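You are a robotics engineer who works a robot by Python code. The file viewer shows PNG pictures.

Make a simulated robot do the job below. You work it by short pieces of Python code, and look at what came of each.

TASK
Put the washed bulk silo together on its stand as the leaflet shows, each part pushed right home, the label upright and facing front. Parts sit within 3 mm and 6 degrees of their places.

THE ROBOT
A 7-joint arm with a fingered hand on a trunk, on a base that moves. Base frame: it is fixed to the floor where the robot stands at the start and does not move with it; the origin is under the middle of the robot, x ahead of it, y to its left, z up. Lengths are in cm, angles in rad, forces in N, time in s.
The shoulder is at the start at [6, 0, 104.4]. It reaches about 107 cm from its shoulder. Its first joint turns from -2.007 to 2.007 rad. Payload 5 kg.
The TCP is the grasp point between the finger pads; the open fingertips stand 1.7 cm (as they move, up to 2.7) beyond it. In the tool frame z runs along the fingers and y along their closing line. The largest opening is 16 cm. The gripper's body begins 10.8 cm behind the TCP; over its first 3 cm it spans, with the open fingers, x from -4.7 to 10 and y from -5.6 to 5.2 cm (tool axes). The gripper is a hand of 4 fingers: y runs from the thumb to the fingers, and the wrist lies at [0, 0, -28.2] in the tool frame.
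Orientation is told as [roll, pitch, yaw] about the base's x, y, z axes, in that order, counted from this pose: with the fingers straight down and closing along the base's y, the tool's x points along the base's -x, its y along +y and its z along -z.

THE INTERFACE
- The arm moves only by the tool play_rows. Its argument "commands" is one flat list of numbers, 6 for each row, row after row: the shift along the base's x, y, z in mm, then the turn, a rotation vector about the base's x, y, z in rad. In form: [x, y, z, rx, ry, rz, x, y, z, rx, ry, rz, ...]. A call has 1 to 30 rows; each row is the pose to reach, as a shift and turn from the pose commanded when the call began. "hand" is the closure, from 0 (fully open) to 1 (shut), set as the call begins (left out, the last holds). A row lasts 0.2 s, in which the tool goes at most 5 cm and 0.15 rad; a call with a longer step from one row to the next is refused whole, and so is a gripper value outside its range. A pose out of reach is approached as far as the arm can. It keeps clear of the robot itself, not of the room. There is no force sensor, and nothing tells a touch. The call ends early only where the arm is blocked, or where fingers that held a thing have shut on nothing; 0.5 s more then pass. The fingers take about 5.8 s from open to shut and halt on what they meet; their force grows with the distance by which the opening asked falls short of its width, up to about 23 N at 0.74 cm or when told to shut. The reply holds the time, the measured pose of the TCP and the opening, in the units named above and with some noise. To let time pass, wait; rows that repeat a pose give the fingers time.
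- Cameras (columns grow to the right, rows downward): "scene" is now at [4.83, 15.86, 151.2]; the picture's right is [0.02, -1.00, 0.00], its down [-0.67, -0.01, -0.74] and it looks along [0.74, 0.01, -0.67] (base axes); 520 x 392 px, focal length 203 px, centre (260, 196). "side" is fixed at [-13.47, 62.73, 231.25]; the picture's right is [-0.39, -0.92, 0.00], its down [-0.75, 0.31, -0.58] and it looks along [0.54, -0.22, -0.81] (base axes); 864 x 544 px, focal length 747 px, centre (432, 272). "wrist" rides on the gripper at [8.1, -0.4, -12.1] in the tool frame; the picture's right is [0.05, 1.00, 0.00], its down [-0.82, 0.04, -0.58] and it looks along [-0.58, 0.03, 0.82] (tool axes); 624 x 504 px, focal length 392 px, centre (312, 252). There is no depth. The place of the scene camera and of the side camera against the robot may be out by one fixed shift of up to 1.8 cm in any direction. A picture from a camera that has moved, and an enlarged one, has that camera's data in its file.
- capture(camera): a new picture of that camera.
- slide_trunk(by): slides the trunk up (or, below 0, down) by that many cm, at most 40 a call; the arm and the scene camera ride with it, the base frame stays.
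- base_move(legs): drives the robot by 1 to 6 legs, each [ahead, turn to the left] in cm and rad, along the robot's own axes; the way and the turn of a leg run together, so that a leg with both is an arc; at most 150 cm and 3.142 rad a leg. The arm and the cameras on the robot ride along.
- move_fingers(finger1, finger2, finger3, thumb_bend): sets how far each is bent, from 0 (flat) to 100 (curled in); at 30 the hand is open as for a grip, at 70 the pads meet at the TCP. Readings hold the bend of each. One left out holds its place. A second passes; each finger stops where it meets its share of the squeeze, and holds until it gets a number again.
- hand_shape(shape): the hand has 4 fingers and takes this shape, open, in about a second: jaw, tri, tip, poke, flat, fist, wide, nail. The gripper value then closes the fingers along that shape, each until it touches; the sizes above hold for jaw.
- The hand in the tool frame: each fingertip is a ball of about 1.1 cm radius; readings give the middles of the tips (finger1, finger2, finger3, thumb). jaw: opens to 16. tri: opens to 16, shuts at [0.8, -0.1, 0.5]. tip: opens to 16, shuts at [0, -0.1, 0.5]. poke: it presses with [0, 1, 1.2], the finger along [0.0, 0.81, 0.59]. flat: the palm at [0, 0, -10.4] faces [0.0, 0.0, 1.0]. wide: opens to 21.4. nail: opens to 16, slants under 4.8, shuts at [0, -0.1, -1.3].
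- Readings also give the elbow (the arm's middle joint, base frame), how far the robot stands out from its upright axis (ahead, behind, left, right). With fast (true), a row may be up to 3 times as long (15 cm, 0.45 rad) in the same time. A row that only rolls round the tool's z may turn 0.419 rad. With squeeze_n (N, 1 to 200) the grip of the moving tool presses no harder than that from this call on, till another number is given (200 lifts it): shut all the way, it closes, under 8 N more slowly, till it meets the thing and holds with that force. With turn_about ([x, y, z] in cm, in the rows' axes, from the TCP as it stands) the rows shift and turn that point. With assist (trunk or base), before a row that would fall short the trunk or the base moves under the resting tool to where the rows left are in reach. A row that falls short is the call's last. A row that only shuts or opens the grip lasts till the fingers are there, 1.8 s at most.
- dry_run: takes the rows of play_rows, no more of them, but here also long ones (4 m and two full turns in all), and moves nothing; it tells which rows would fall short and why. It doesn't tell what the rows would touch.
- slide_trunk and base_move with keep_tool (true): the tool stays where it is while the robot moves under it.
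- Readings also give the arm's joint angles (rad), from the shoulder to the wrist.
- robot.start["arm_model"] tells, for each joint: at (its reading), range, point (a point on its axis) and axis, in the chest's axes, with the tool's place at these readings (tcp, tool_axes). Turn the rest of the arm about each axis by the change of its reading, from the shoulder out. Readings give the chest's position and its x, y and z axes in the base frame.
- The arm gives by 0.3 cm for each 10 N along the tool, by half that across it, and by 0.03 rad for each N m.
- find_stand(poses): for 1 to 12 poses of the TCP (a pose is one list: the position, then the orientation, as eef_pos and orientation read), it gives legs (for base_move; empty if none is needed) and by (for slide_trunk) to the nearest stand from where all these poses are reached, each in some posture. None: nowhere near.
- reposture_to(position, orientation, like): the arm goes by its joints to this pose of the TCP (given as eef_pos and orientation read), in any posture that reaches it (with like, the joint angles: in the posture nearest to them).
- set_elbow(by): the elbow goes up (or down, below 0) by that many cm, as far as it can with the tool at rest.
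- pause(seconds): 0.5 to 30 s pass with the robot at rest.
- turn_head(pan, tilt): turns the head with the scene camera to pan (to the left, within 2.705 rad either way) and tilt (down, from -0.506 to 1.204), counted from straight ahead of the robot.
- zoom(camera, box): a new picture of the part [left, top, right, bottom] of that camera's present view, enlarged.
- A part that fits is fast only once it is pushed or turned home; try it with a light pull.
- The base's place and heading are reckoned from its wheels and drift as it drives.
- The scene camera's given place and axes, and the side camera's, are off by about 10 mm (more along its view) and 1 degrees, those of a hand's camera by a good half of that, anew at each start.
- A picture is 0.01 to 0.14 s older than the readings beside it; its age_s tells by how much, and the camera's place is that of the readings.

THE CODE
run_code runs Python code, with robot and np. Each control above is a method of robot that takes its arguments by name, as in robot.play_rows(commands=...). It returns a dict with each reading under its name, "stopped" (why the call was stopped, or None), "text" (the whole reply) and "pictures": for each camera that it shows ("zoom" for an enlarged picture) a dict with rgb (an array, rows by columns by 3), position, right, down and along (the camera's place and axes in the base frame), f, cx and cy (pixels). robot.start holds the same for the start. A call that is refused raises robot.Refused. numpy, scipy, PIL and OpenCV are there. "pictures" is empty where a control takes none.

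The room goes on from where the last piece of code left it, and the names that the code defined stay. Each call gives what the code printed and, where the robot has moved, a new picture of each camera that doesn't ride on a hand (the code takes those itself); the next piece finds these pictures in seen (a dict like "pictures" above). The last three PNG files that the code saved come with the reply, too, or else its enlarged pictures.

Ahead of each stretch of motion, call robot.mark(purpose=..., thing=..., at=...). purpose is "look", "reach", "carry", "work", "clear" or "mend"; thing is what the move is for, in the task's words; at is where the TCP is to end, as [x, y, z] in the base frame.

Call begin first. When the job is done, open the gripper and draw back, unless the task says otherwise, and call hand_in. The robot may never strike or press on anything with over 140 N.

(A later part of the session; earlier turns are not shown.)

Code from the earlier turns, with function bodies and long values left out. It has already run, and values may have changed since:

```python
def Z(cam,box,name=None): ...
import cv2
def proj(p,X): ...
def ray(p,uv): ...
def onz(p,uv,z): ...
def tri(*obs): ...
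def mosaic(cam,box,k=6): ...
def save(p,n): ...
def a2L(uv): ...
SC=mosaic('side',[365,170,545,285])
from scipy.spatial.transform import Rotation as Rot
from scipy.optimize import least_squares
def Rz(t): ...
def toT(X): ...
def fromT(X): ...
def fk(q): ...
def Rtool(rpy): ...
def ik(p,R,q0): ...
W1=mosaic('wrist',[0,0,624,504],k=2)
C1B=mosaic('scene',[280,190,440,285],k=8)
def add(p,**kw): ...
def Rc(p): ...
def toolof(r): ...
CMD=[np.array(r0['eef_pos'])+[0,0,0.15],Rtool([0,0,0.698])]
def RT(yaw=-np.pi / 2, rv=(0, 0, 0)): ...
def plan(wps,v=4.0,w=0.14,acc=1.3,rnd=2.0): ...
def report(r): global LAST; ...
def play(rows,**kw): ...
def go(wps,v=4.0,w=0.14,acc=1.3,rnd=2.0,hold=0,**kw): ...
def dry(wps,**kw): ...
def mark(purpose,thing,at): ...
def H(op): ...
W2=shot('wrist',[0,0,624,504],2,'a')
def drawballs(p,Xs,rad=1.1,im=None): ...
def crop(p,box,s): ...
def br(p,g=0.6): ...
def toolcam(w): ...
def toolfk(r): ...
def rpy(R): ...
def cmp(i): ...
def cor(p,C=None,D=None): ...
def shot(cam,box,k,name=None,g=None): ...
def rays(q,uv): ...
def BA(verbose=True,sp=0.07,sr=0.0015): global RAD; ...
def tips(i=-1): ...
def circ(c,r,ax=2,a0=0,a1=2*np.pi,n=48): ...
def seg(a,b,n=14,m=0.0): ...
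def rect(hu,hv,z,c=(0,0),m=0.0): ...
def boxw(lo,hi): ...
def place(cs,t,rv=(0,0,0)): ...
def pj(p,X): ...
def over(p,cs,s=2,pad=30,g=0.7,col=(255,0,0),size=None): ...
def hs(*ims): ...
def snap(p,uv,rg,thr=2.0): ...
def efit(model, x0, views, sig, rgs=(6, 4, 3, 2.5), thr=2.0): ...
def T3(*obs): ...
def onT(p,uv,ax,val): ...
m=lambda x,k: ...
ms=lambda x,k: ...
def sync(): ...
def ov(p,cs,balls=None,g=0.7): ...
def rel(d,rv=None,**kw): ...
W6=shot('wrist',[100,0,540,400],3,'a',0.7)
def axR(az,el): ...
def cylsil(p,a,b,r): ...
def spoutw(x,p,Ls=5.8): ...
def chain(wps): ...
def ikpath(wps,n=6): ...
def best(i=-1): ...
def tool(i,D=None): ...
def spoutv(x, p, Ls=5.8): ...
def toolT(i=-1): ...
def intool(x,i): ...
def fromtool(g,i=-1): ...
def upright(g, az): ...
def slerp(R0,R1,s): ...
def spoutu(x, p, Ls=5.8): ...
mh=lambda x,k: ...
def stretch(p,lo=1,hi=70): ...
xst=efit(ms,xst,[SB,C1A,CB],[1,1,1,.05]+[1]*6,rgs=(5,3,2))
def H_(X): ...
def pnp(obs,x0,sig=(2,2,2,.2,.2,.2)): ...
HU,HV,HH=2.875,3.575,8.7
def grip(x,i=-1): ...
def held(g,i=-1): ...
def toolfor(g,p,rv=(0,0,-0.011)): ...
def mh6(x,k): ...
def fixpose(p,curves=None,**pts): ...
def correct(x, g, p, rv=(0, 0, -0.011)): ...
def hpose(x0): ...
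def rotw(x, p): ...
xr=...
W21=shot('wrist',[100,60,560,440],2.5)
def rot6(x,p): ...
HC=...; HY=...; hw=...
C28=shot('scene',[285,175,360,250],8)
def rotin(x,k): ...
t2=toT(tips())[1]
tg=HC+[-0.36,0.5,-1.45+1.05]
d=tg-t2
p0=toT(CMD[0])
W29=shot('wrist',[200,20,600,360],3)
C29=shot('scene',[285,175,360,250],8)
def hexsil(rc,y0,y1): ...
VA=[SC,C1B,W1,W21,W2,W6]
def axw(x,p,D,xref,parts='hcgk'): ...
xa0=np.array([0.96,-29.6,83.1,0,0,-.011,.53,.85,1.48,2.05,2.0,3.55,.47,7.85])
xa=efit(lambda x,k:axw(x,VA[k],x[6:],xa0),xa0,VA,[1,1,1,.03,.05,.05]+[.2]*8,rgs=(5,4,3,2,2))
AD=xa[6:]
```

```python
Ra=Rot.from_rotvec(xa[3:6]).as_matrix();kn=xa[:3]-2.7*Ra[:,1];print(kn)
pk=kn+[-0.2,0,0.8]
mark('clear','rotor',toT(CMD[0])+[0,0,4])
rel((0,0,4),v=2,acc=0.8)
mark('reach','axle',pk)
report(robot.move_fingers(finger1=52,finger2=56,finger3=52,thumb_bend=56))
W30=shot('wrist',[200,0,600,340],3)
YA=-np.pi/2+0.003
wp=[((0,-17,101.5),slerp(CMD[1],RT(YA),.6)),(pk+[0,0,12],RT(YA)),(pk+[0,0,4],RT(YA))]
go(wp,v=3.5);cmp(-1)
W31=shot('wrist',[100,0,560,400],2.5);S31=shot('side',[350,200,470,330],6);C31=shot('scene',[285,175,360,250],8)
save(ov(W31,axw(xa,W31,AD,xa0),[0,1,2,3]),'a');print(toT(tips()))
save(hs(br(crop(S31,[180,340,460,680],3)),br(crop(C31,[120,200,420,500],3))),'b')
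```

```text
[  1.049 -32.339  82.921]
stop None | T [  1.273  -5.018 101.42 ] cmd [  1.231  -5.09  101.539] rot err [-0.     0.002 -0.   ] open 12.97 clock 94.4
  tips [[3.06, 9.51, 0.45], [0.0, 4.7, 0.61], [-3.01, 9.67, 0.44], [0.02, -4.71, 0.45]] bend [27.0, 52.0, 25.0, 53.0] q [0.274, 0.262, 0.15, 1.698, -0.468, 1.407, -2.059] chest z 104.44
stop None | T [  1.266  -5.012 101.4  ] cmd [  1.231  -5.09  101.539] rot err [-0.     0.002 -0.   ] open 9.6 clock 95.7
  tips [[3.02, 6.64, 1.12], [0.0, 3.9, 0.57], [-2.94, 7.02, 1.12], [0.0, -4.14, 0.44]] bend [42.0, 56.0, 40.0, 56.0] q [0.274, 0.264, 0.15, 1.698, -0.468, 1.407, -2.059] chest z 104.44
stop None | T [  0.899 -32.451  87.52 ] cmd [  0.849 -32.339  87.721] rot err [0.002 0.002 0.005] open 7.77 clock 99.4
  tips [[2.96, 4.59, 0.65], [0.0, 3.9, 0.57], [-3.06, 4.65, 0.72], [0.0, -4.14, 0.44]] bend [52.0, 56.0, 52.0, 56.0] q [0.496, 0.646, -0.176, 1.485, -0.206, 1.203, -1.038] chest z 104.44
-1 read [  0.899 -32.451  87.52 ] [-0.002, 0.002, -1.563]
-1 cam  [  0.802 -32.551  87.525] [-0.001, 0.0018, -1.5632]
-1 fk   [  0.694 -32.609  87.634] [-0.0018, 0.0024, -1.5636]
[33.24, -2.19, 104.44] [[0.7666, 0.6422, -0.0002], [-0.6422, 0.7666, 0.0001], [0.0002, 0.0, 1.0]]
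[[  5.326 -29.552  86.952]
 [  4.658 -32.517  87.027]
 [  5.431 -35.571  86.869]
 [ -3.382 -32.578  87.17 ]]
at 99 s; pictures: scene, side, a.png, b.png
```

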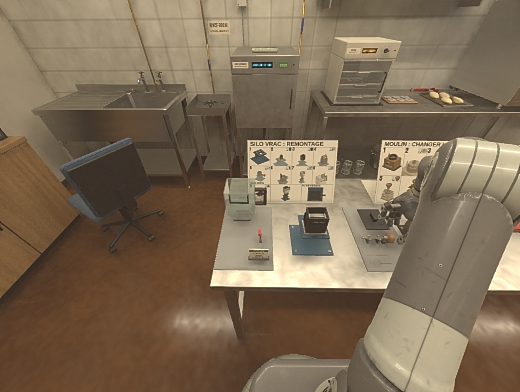

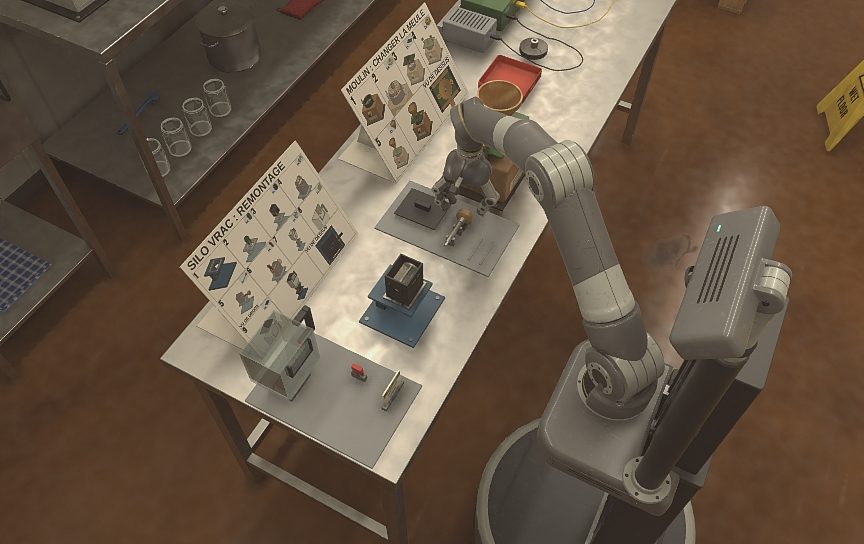

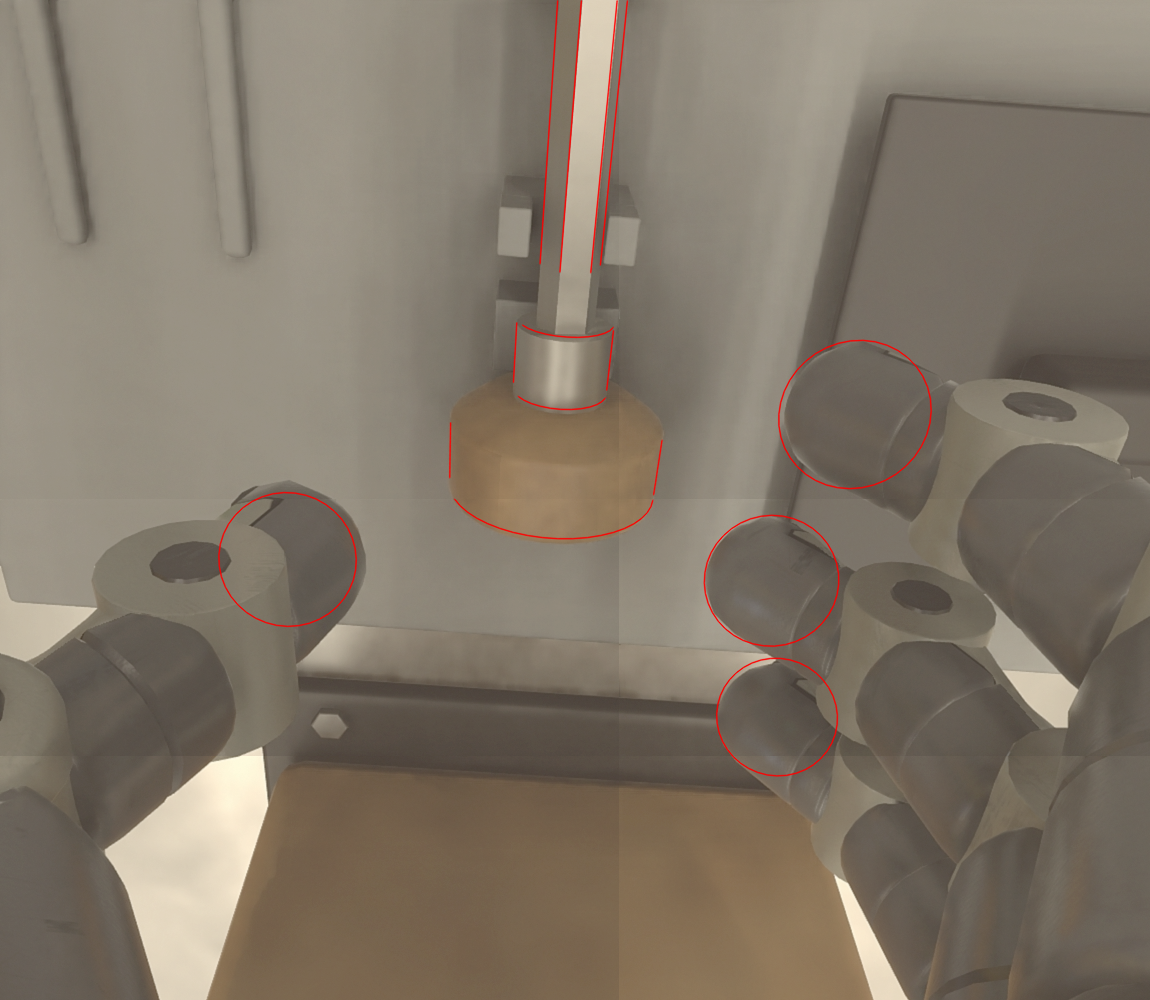

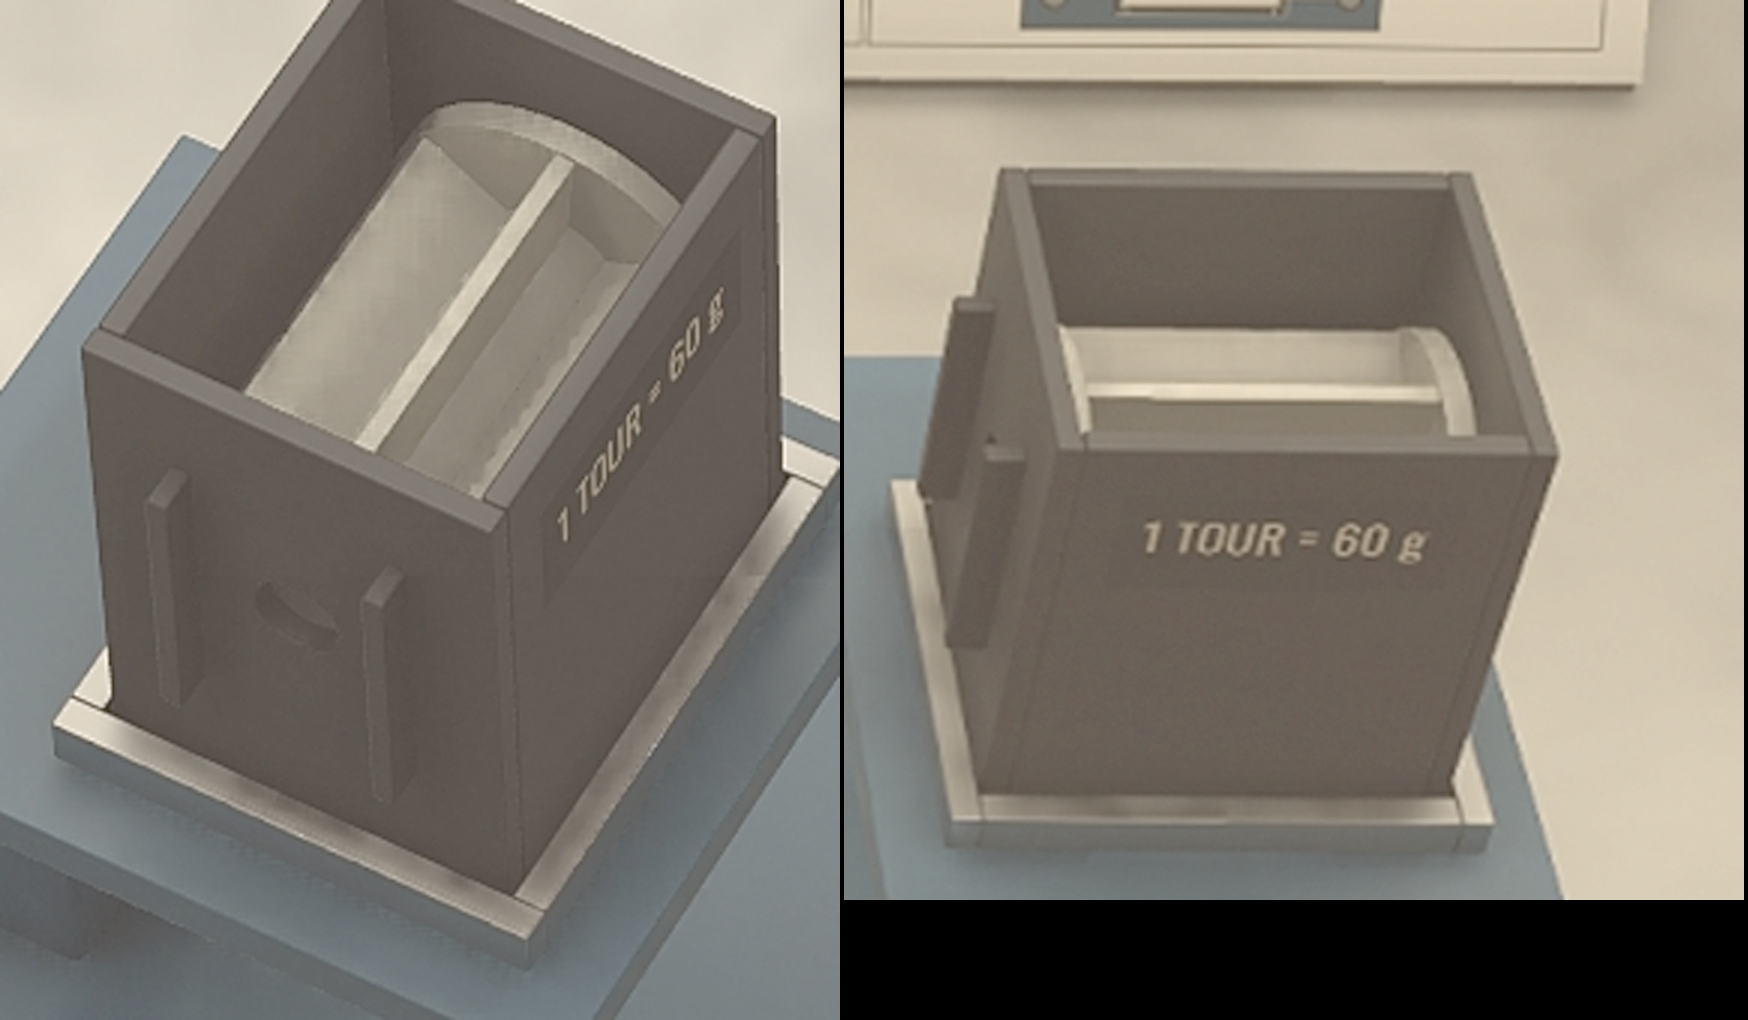

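```python
def hfull(x,k):
    cs=rect(HU,HV,0,m=.1)+rect(2.516,3.21,0,m=.1)+[seg((su*HU,sv*HV,-.5),(su*HU,sv*HV,-7)) for su,sv in((1,1),(-1,-1))[k:]]
    return place(cs,x[:3],x[3:6])
xH=efit(hfull,np.r_[HC,0,0,HY],[S31,C31],[1,1,1,.01,.01,.02],rgs=(3,2,2),thr=1.5)
print('rim in scene');efit(lambda x,k:ms(np.r_[x,xst[2:]],0)[:2],xst[:2],[C31],[1,1],rgs=(3,2))
def rotin2(x,k):
    r,hl,th=xr[4:7]
    cs=[circ((0,y,0),r,1,*([.7,2.1] if k==0 else [.9,1.6]),16) for y in(-hl,-hl+th)]
    cs+=[seg((s*xr[8],-hl+.6,2.36),(s*xr[8],hl-1.2,2.36)) for s in(1,-1)]
    return place(cs,x[:3],x[3:6])
x31=efit(rotin2,np.r_[HC+[-.08,-.08,-3.8],0,-.1,HY],[S31,C31],[.2,.2,.03,.01,.1,.03],rgs=(4,3,2),thr=1);print((x31[:3]-HC)@Rz(HY))
x28s=efit(lambda x,k:rotin2(x,1),np.r_[HC+[-.08,-.08,-3.8],0,-.1,HY],[C28],[.2,.2,.003,.001,.1,.003],rgs=(4,3,2),thr=1)
xo=efit(lambda x,k:place([circ((x[0],HV,x[1]),x[2],1)],xH[:3],xH[3:]),[0,-3.73,.61],[S31],[.3,.3,.1],rgs=(3,2),thr=.6)
save(hs(over(S31,rotin2(x31,0),size=600),over(C31,rotin2(x31,1),size=500),br(W30,.55)[300:900,300:1000]),'a')
```

```text
fit [ 1.292 -1.016 97.357 -0.002  0.    -0.018] [(140, 0.13), (126, 0.25)]
rim in scene
fit [ 1.177 -0.981] [(28, 0.05)]
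fit [ 1.173 -1.081 93.55  -0.    -0.103 -0.015] [(60, 0.04), (59, 0.03)]
[-0.111 -0.08  -3.81 ]
fit [ 1.16  -1.088 93.56  -0.    -0.106 -0.018] [(59, 0.14)]
fit [-0.004 -3.789  0.579] [(44, 0.4)]
at 99 s; pictures: a.png
```

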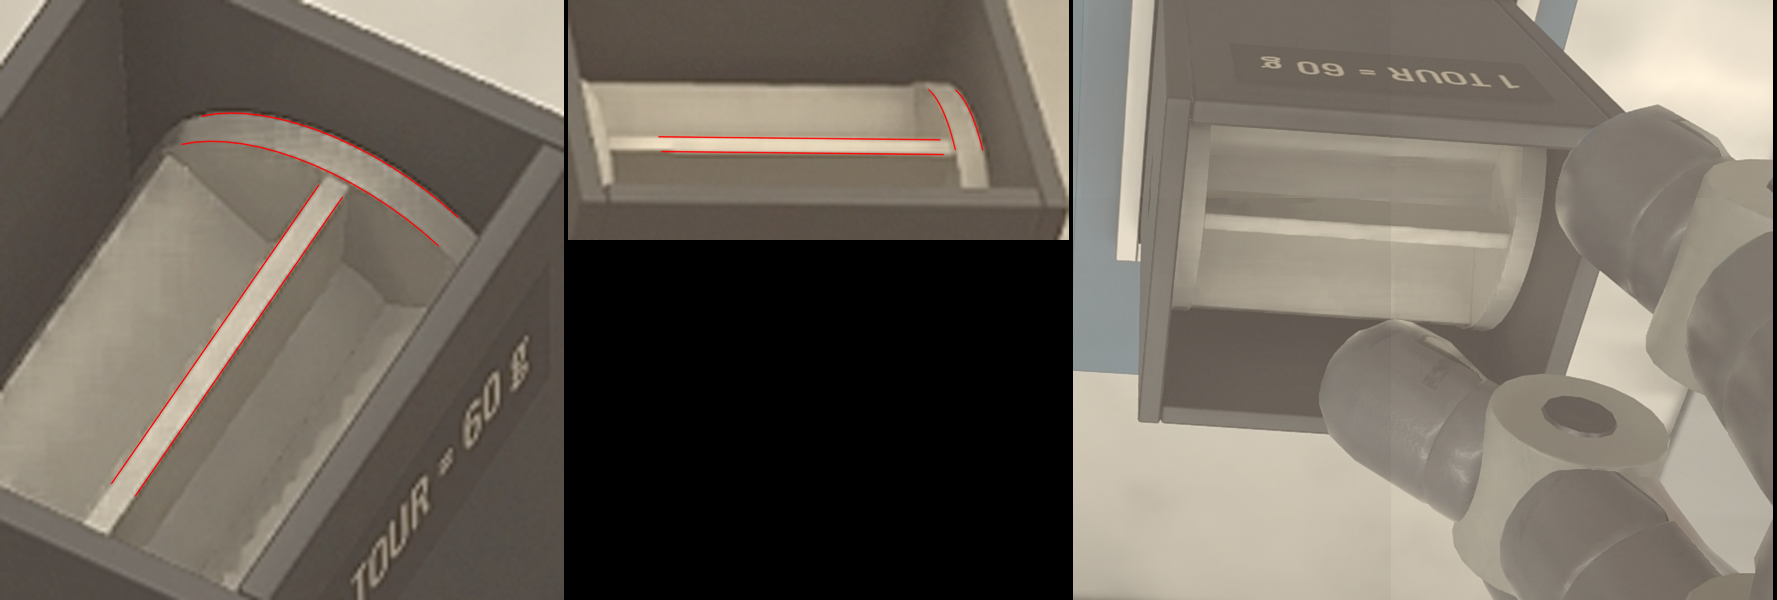

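```python
xw=efit(lambda x,k:axw(np.r_[x,xa[3:6]],W31,AD,xa0),xa[:3],[W31],[.2,.2,.05],rgs=(5,3,2));print(xw-xa[:3])
d=pk+(xw-xa[:3])-toolT()[0];print(d)
rel(d,v=1.5,acc=0.7,squeeze_n=9)
W32=shot('wrist',[100,0,560,400],2.5)
xw=efit(lambda x,k:axw(np.r_[x,xa[3:6]],W32,AD,xa0),xa[:3],[W32],[.2,.2,.2],rgs=(8,5,3,2))
t,R=toolT();print('knob in tool',(xw-2.7*Ra[:,1]-t)@R)
save(ov(W32,axw(np.r_[xw,xa[3:6]],W32,AD,xa0),[0,1,2,3]),'a');print(toT(tips()))
```

```text
fit [  1.049 -29.719  82.988] [(123, 0.28)]
[ 0.007 -0.079  0.018]
[ 0.097  0.13  -3.865]
stop None | T [  0.913 -32.372  83.71 ] cmd [  0.947 -32.21   83.856] rot err [0.001 0.002 0.008] open 7.77 clock 100.7
  tips [[2.96, 4.59, 0.65], [0.0, 3.9, 0.57], [-3.06, 4.65, 0.72], [0.0, -4.14, 0.44]] bend [52.0, 56.0, 52.0, 56.0] q [0.497, 0.695, -0.166, 1.508, -0.171, 1.115, -1.012] chest z 104.44
fit [  0.981 -29.714  82.924] [(123, 0.3)]
knob in tool [-0.054  0.072  0.874]
[[  5.475 -29.355  83.099]
 [  4.815 -32.322  83.175]
 [  5.596 -35.374  83.019]
 [ -3.224 -32.403  83.313]]
at 101 s; pictures: scene, side, a.png
```

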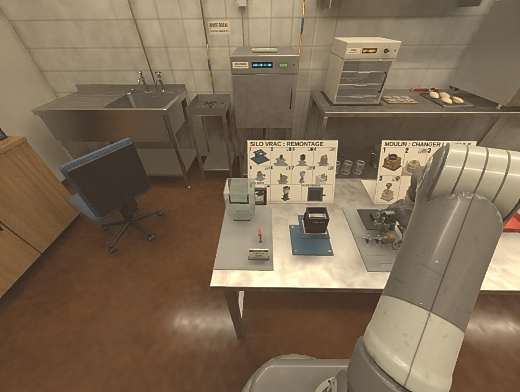

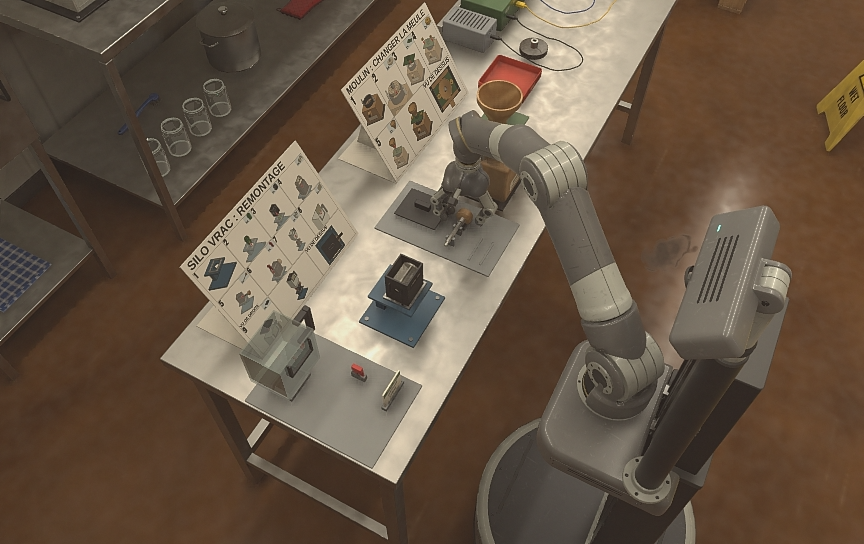

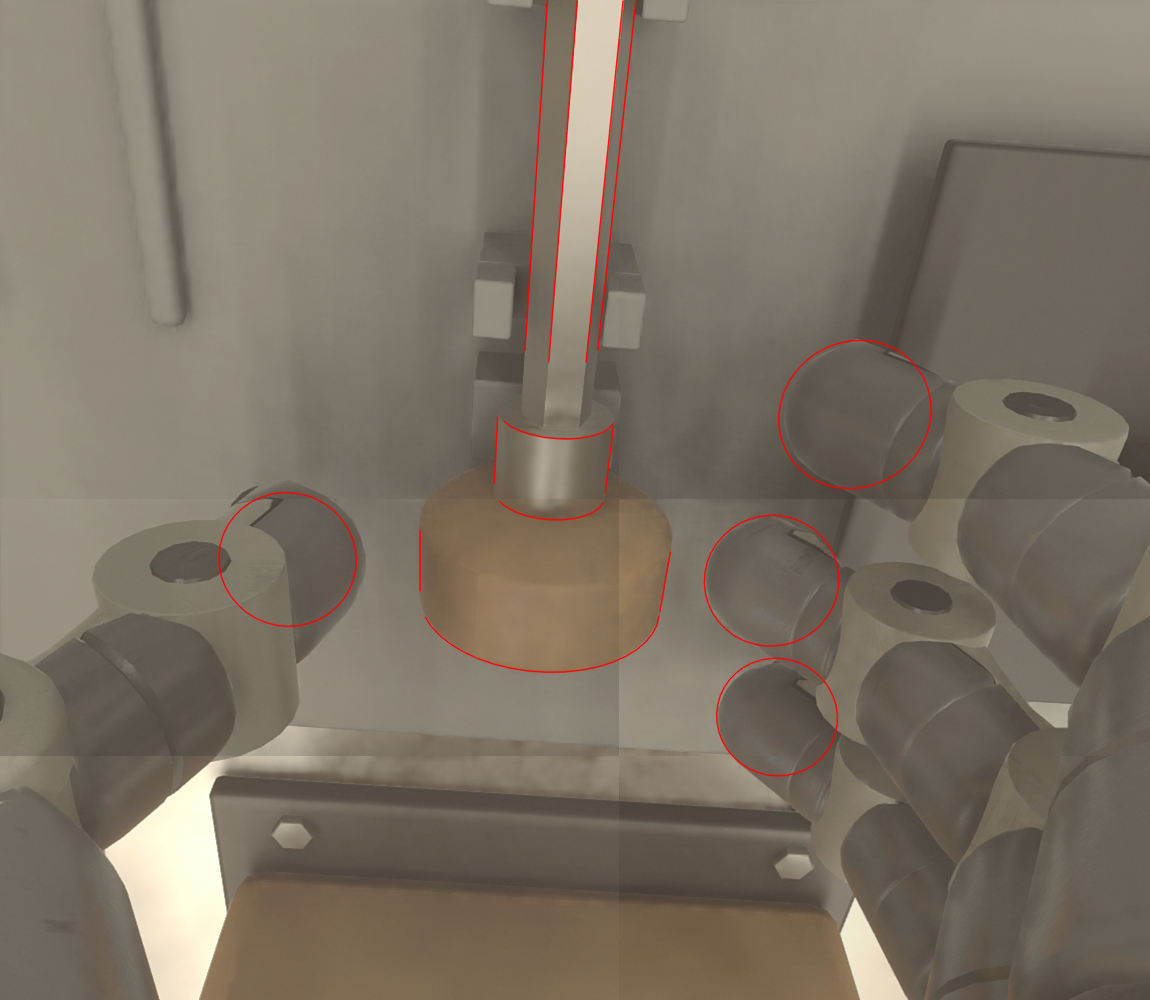

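```python
report(robot.move_fingers(finger2=70,thumb_bend=70))
report(robot.pause(seconds=0.6))
W33=shot('wrist',[160,0,480,320],3);S33=shot('side',[425,190,500,265],6)
VV=[W33,S33]
x33=efit(lambda x,k:axw(x,VV[k],AD,xa0,'hck' if k==0 else 'hg'),np.r_[xw,xa[3:6]],VV,[.3,.3,.3,.03,.1,.05],rgs=(9,6,4,3,2))
ga=grip(x33);print(ga[0]-2.7*ga[1][:,1],ga[1][:,1])
save(hs(ov(W33,axw(x33,W33,AD,xa0),[1,3]),over(S33,axw(x33,S33,AD,xa0),size=700)),'a')
```

```text
stop None | T [  0.866 -32.398  83.7  ] cmd [  0.947 -32.21   83.856] rot err [0.001 0.002 0.005] open 6.57 clock 101.9
  tips [[2.96, 4.59, 0.65], [0.0, 3.34, 0.87], [-3.06, 4.65, 0.72], [-0.01, -2.79, 0.72]] bend [52.0, 58.0, 52.0, 65.0] q [0.497, 0.695, -0.166, 1.51, -0.171, 1.114, -1.012] chest z 104.44
stop None | T [  0.948 -32.362  83.83 ] cmd [  0.947 -32.21   83.856] rot err [0.001 0.002 0.005] open 6.4 clock 102.5
  tips [[2.96, 4.59, 0.65], [0.0, 3.29, 0.95], [-3.06, 4.65, 0.72], [0.0, -2.67, 0.72]] bend [52.0, 58.0, 52.0, 66.0] q [0.497, 0.693, -0.168, 1.51, -0.171, 1.115, -1.012] chest z 104.44
fit [  1.037 -29.658  83.108   0.046   0.204   0.048] [(108, 0.28), (59, 0.29)]
[0.033 0.374 0.891] [ 0.998 -0.035 -0.05 ]
at 102 s; pictures: scene, side, a.png
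```

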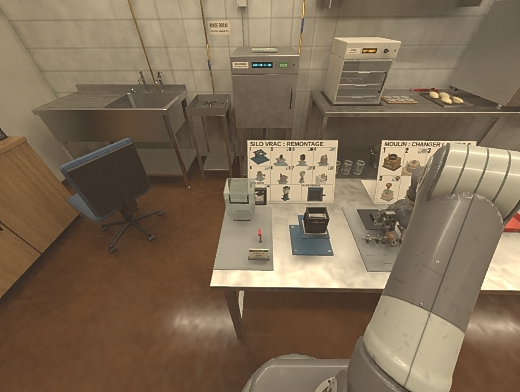

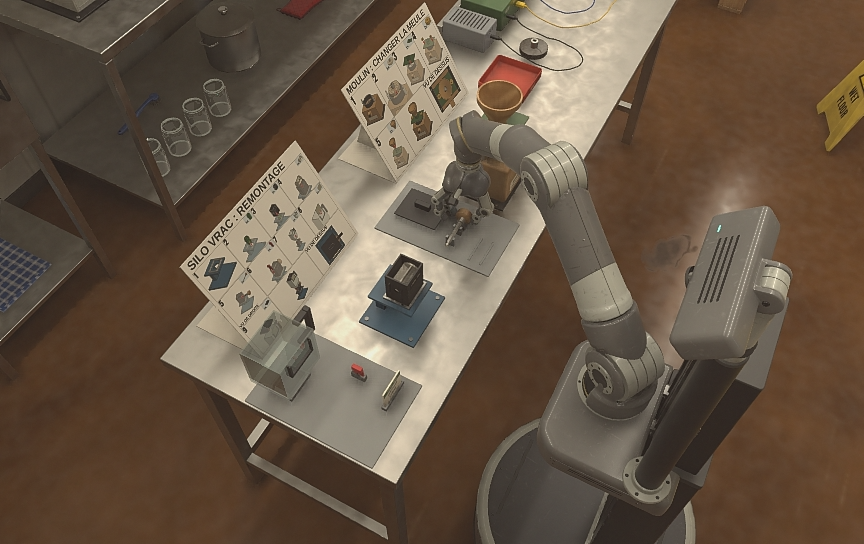

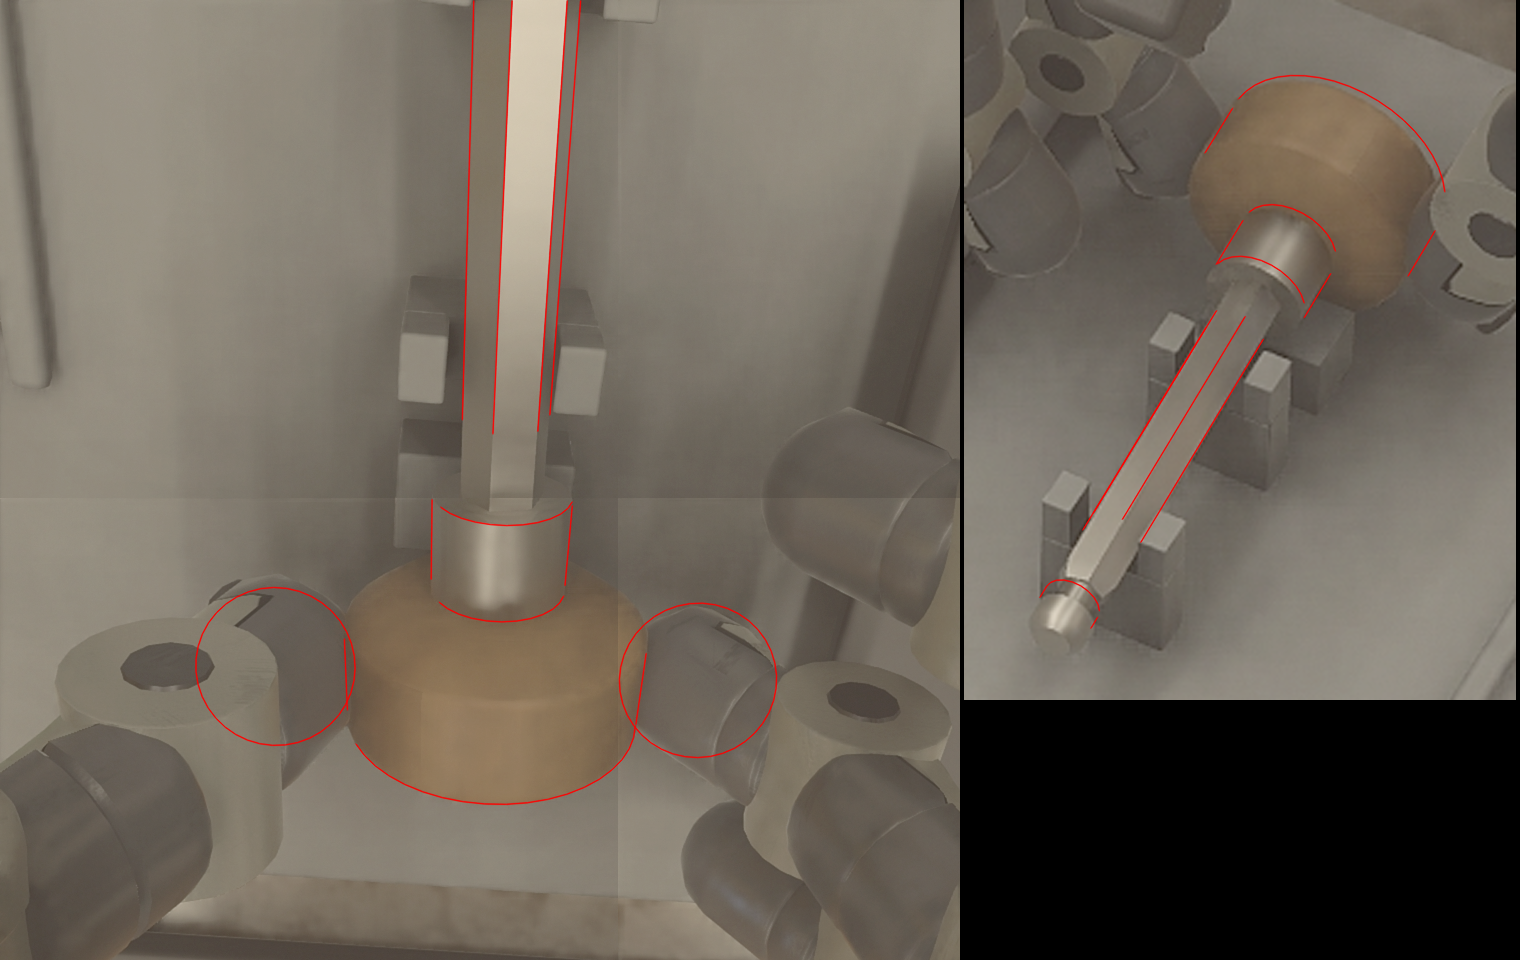

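```python
HC=xH[:3].copy();HOLE=HC+Rz(HY)@np.array([0,-HV,-3.77]);print(HOLE)
pf,Rf=toolfor(ga,HOLE,(0,0,HY))
mark('carry','axle',pf)
rel((-0.15,0,2.2),v=0.6,acc=0.4)
W34=shot('wrist',[160,0,480,320],3);S34=shot('side',[425,180,500,265],6);C34=shot('scene',[350,210,410,260],8)
VV=[W34,S34,C34]
x34=efit(lambda x,k:axw(x,VV[k],AD,xa0,'hck' if k==0 else 'hgc'),held(ga),VV,[.3,.3,.3,.03,.1,.05],rgs=(6,4,3,2))
ga2=grip(x34);print(ga2[0]-2.7*ga2[1][:,1],ga2[1][:,1])
save(hs(ov(W34,axw(x34,W34,AD,xa0),[1,3])[:,200:800],over(S34,axw(x34,S34,AD,xa0),size=700),over(C34,axw(x34,C34,AD,xa0),size=700)),'a')
```

```text
[ 1.228 -4.59  93.587]
stop None | T [  0.84  -32.038  85.83 ] cmd [  0.797 -32.21   86.056] rot err [0.001 0.002 0.007] open 6.29 clock 104.1
  tips [[2.96, 4.59, 0.65], [0.04, 3.31, 0.96], [-3.06, 4.65, 0.72], [0.0, -2.46, 0.59]] bend [52.0, 57.0, 52.0, 66.0] q [0.494, 0.661, -0.171, 1.506, -0.19, 1.155, -1.021] chest z 104.44
fit [  1.072 -29.383  84.989  -0.002   0.265   0.071] [(52, 0.44), (84, 0.25), (63, 0.83)]
[0.105 0.544 0.933] [ 0.998 -0.061 -0.008]
at 104 s; pictures: scene, side, a.png
```

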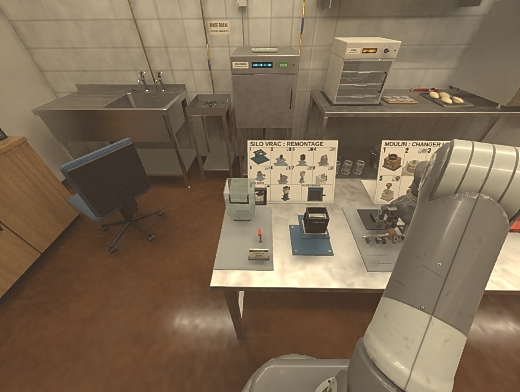

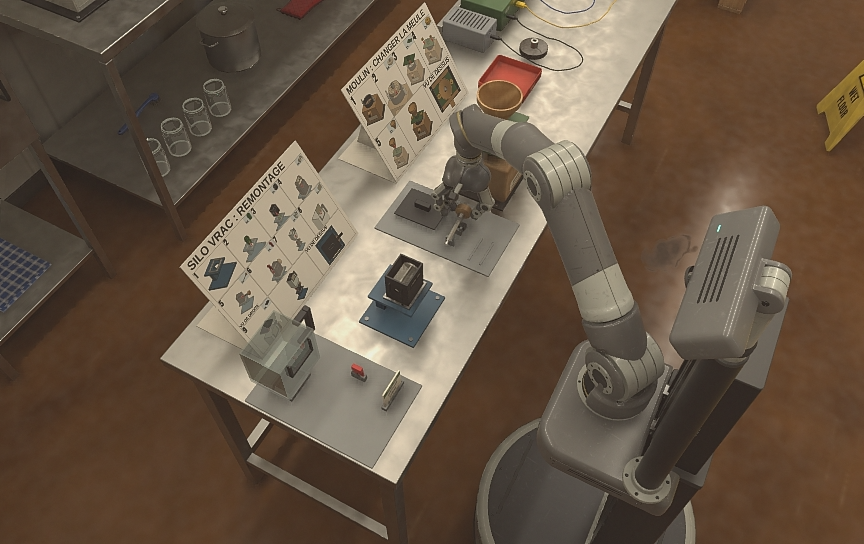

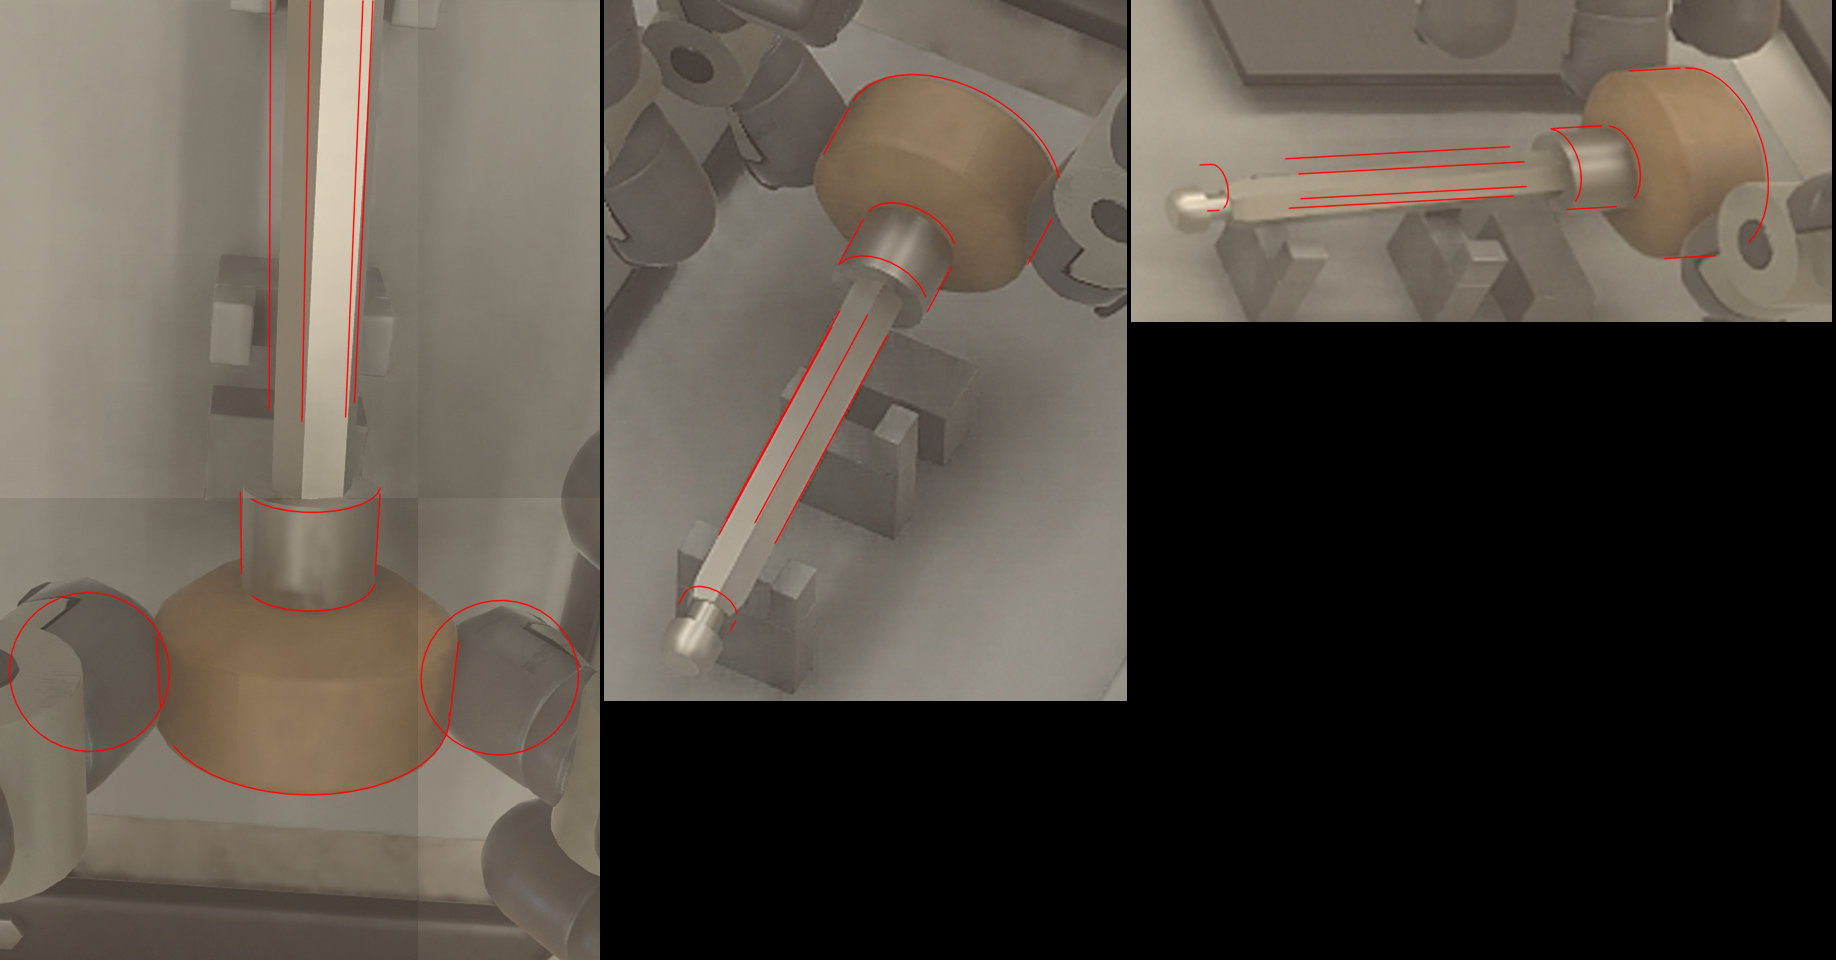

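```python
def axfit(x0,VV,rgs=(6,4,3,2)):
    return efit(lambda x,k:axw(x,VV[k],AD,x0,'hck' if k==0 else 'hgc'),x0,VV,[.3,.3,.3,.1,.1,.05],rgs=rgs)
def eul(p,r,y): return Rot.from_euler('yxz',[r,p,y]).as_rotvec()
def pry(x): e=Rot.from_rotvec(x[3:6]).as_euler('yxz');return e[[1,0,2]]
x34=axfit(np.r_[1.1,-29.38,84.78,eul(-.09,.265,.055)],VV,(8,6,4,3,2));ga2=grip(x34,W34['i']);print(pry(x34),ga2[0]-2.7*ga2[1][:,1],ga2[1][:,1])
rel((0,0,1.5),v=0.7,acc=0.4)
W35=shot('wrist',[160,0,480,320],3);S35=shot('side',[425,180,500,265],6);C35=shot('scene',[350,210,410,260],8)
VV=[W35,S35,C35]
x35=axfit(held(ga2),VV);ga3=grip(x35);print(pry(x35),ga3[0]-2.7*ga3[1][:,1],ga3[1][:,1])
save(hs(ov(W35,axw(x35,W35,AD,xa0),[1,3])[:,200:800],over(S35,axw(x35,S35,AD,xa0),size=700),over(C35,axw(x35,C35,AD,xa0),size=700)),'a')
```

```text
fit [  1.111 -29.42   84.817  -0.117   0.223   0.027] [(86, 0.33), (103, 0.63), (95, 0.58)]
[-0.113  0.226  0.04 ] [0.081 0.5   0.779] [ 0.993 -0.031  0.113]
stop None | T [  0.969 -32.211  87.46 ] cmd [  0.797 -32.21   87.556] rot err [ 0.003 -0.001  0.007] open 6.29 clock 105.4
  tips [[2.96, 4.59, 0.65], [0.04, 3.31, 0.96], [-3.06, 4.65, 0.72], [0.0, -2.46, 0.59]] bend [52.0, 57.0, 52.0, 66.0] q [0.49, 0.644, -0.173, 1.494, -0.206, 1.194, -1.028] chest z 104.44
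fit [  1.229 -29.339  86.427  -0.117   0.225   0.027] [(83, 0.37), (99, 0.75), (114, 0.24)]
[-0.113  0.227  0.04 ] [0.151 0.498 0.73 ] [ 0.993 -0.031  0.114]
at 105 s; pictures: scene, side, a.png
```

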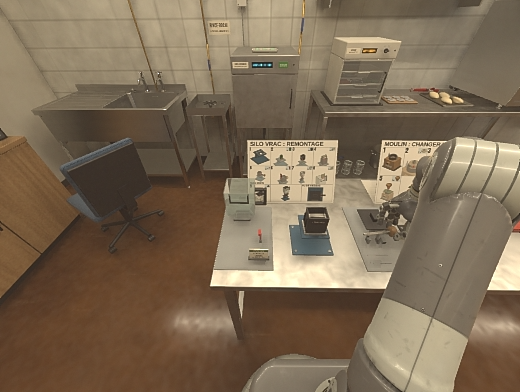

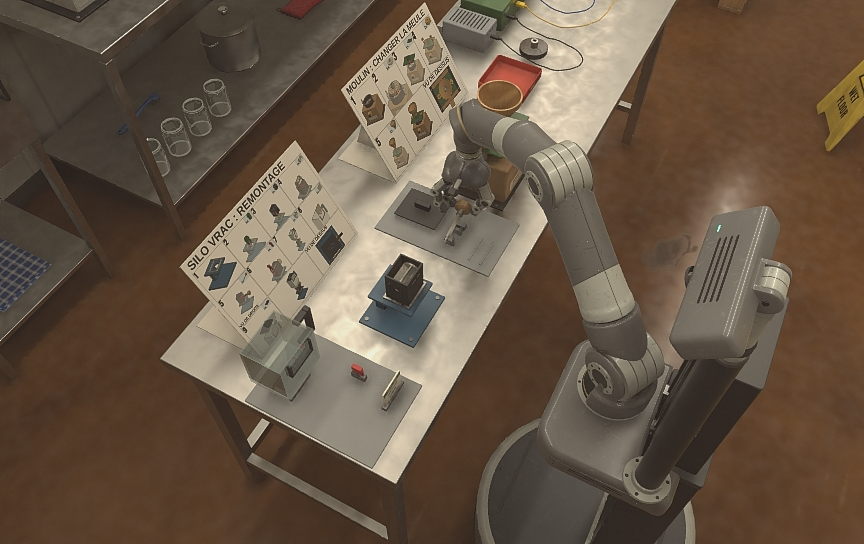

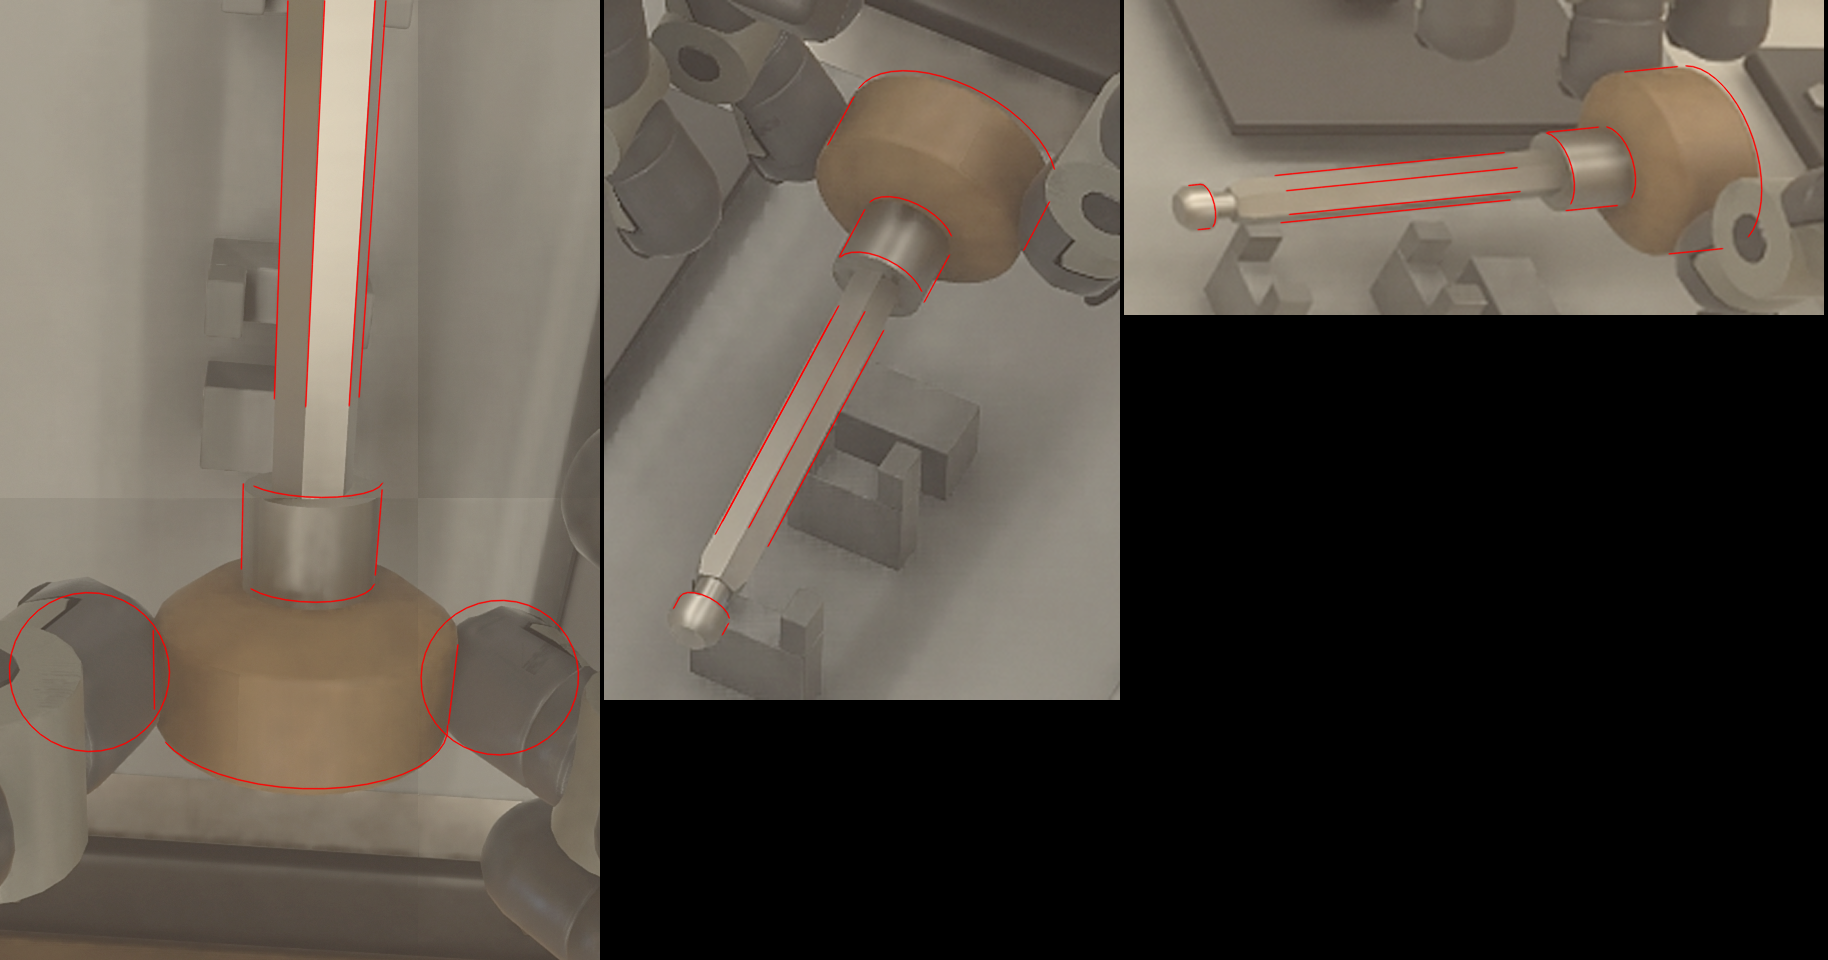

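```python
ga=((ga2[0]+ga3[0])/2,ga3[1]);YH=Rz(HY)[:,1];TIP=8.55
pf,Rf=toolfor(ga,HOLE-YH*(TIP+2.8),(0,0,HY));print(pf)
p0=toT(CMD[0])
go([(p0+[0,2.5,4.5],slerp(CMD[1],Rf,.3)),(pf-YH*3,Rf),(pf,Rf)],v=1.8,w=0.05,acc=0.6,rnd=1.2)
def reg(p,curves):
    for rg in(4,3,2):
        E=[snap(p,pj(p,c),rg,2) for c in curves]
        N=np.concatenate([e[1][e[2]] for e in E]);r_=np.concatenate([((e[0]-pj(p,c))*e[1]).sum(1)[e[2]] for c,e in zip(curves,E)])
        d=least_squares(lambda d:np.r_[N@d-r_,d*.1],[0,0],loss='soft_l1',f_scale=.5).x;p['cx']+=d[0];p['cy']+=d[1]
        if rg==4: print('reg',d)
HW=hfull(xH,0)
def look():
    W=shot('wrist',[100,0,560,330],2.5);S=shot('side',[370,200,470,320],6);C=shot('scene',[295,185,375,250],8)
    reg(C,HW);return [W,S,C]
VV=look();print(held(ga),pry(held(ga)))
x36=axfit(held(ga),VV);print(pry(x36))
def tiperr(x): return (x[:3]+TIP*Rot.from_rotvec(x[3:6]).as_matrix()[:,1]-HOLE)@Rz(HY)
print(tiperr(x36))
save(ov(VV[0],axw(x36,VV[0],AD,x36)),'a');save(hs(over(VV[1],axw(x36,VV[1],AD,x36)+HW,size=900),over(VV[2],axw(x36,VV[2],AD,x36)+HW,size=1000)),'b')
```

```text
[  0.316 -18.812  94.191]
stop None | T [  0.406 -18.864  94.03 ] cmd [  0.316 -18.812  94.191] rot err [0.005 0.003 0.005] open 6.29 clock 108.4
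  tips [[2.96, 4.59, 0.65], [0.04, 3.31, 0.96], [-3.06, 4.65, 0.72], [0.0, -2.46, 0.59]] bend [52.0, 57.0, 52.0, 66.0] q [0.461, 0.311, -0.073, 1.854, 0.044, 1.011, -0.956] chest z 104.44
reg [-0.034 -0.075]
[  0.982 -15.918  93.534   0.005   0.002  -0.013] [ 0.005  0.002 -0.013]
fit [  0.994 -15.995  93.497   0.012   0.008  -0.009] [(118, 0.47), (116, 0.97), (119, 0.27)]
[ 0.012  0.008 -0.01 ]
[-0.1   -2.858  0.013]
at 108 s; pictures: scene, side, a.png, b.png
```

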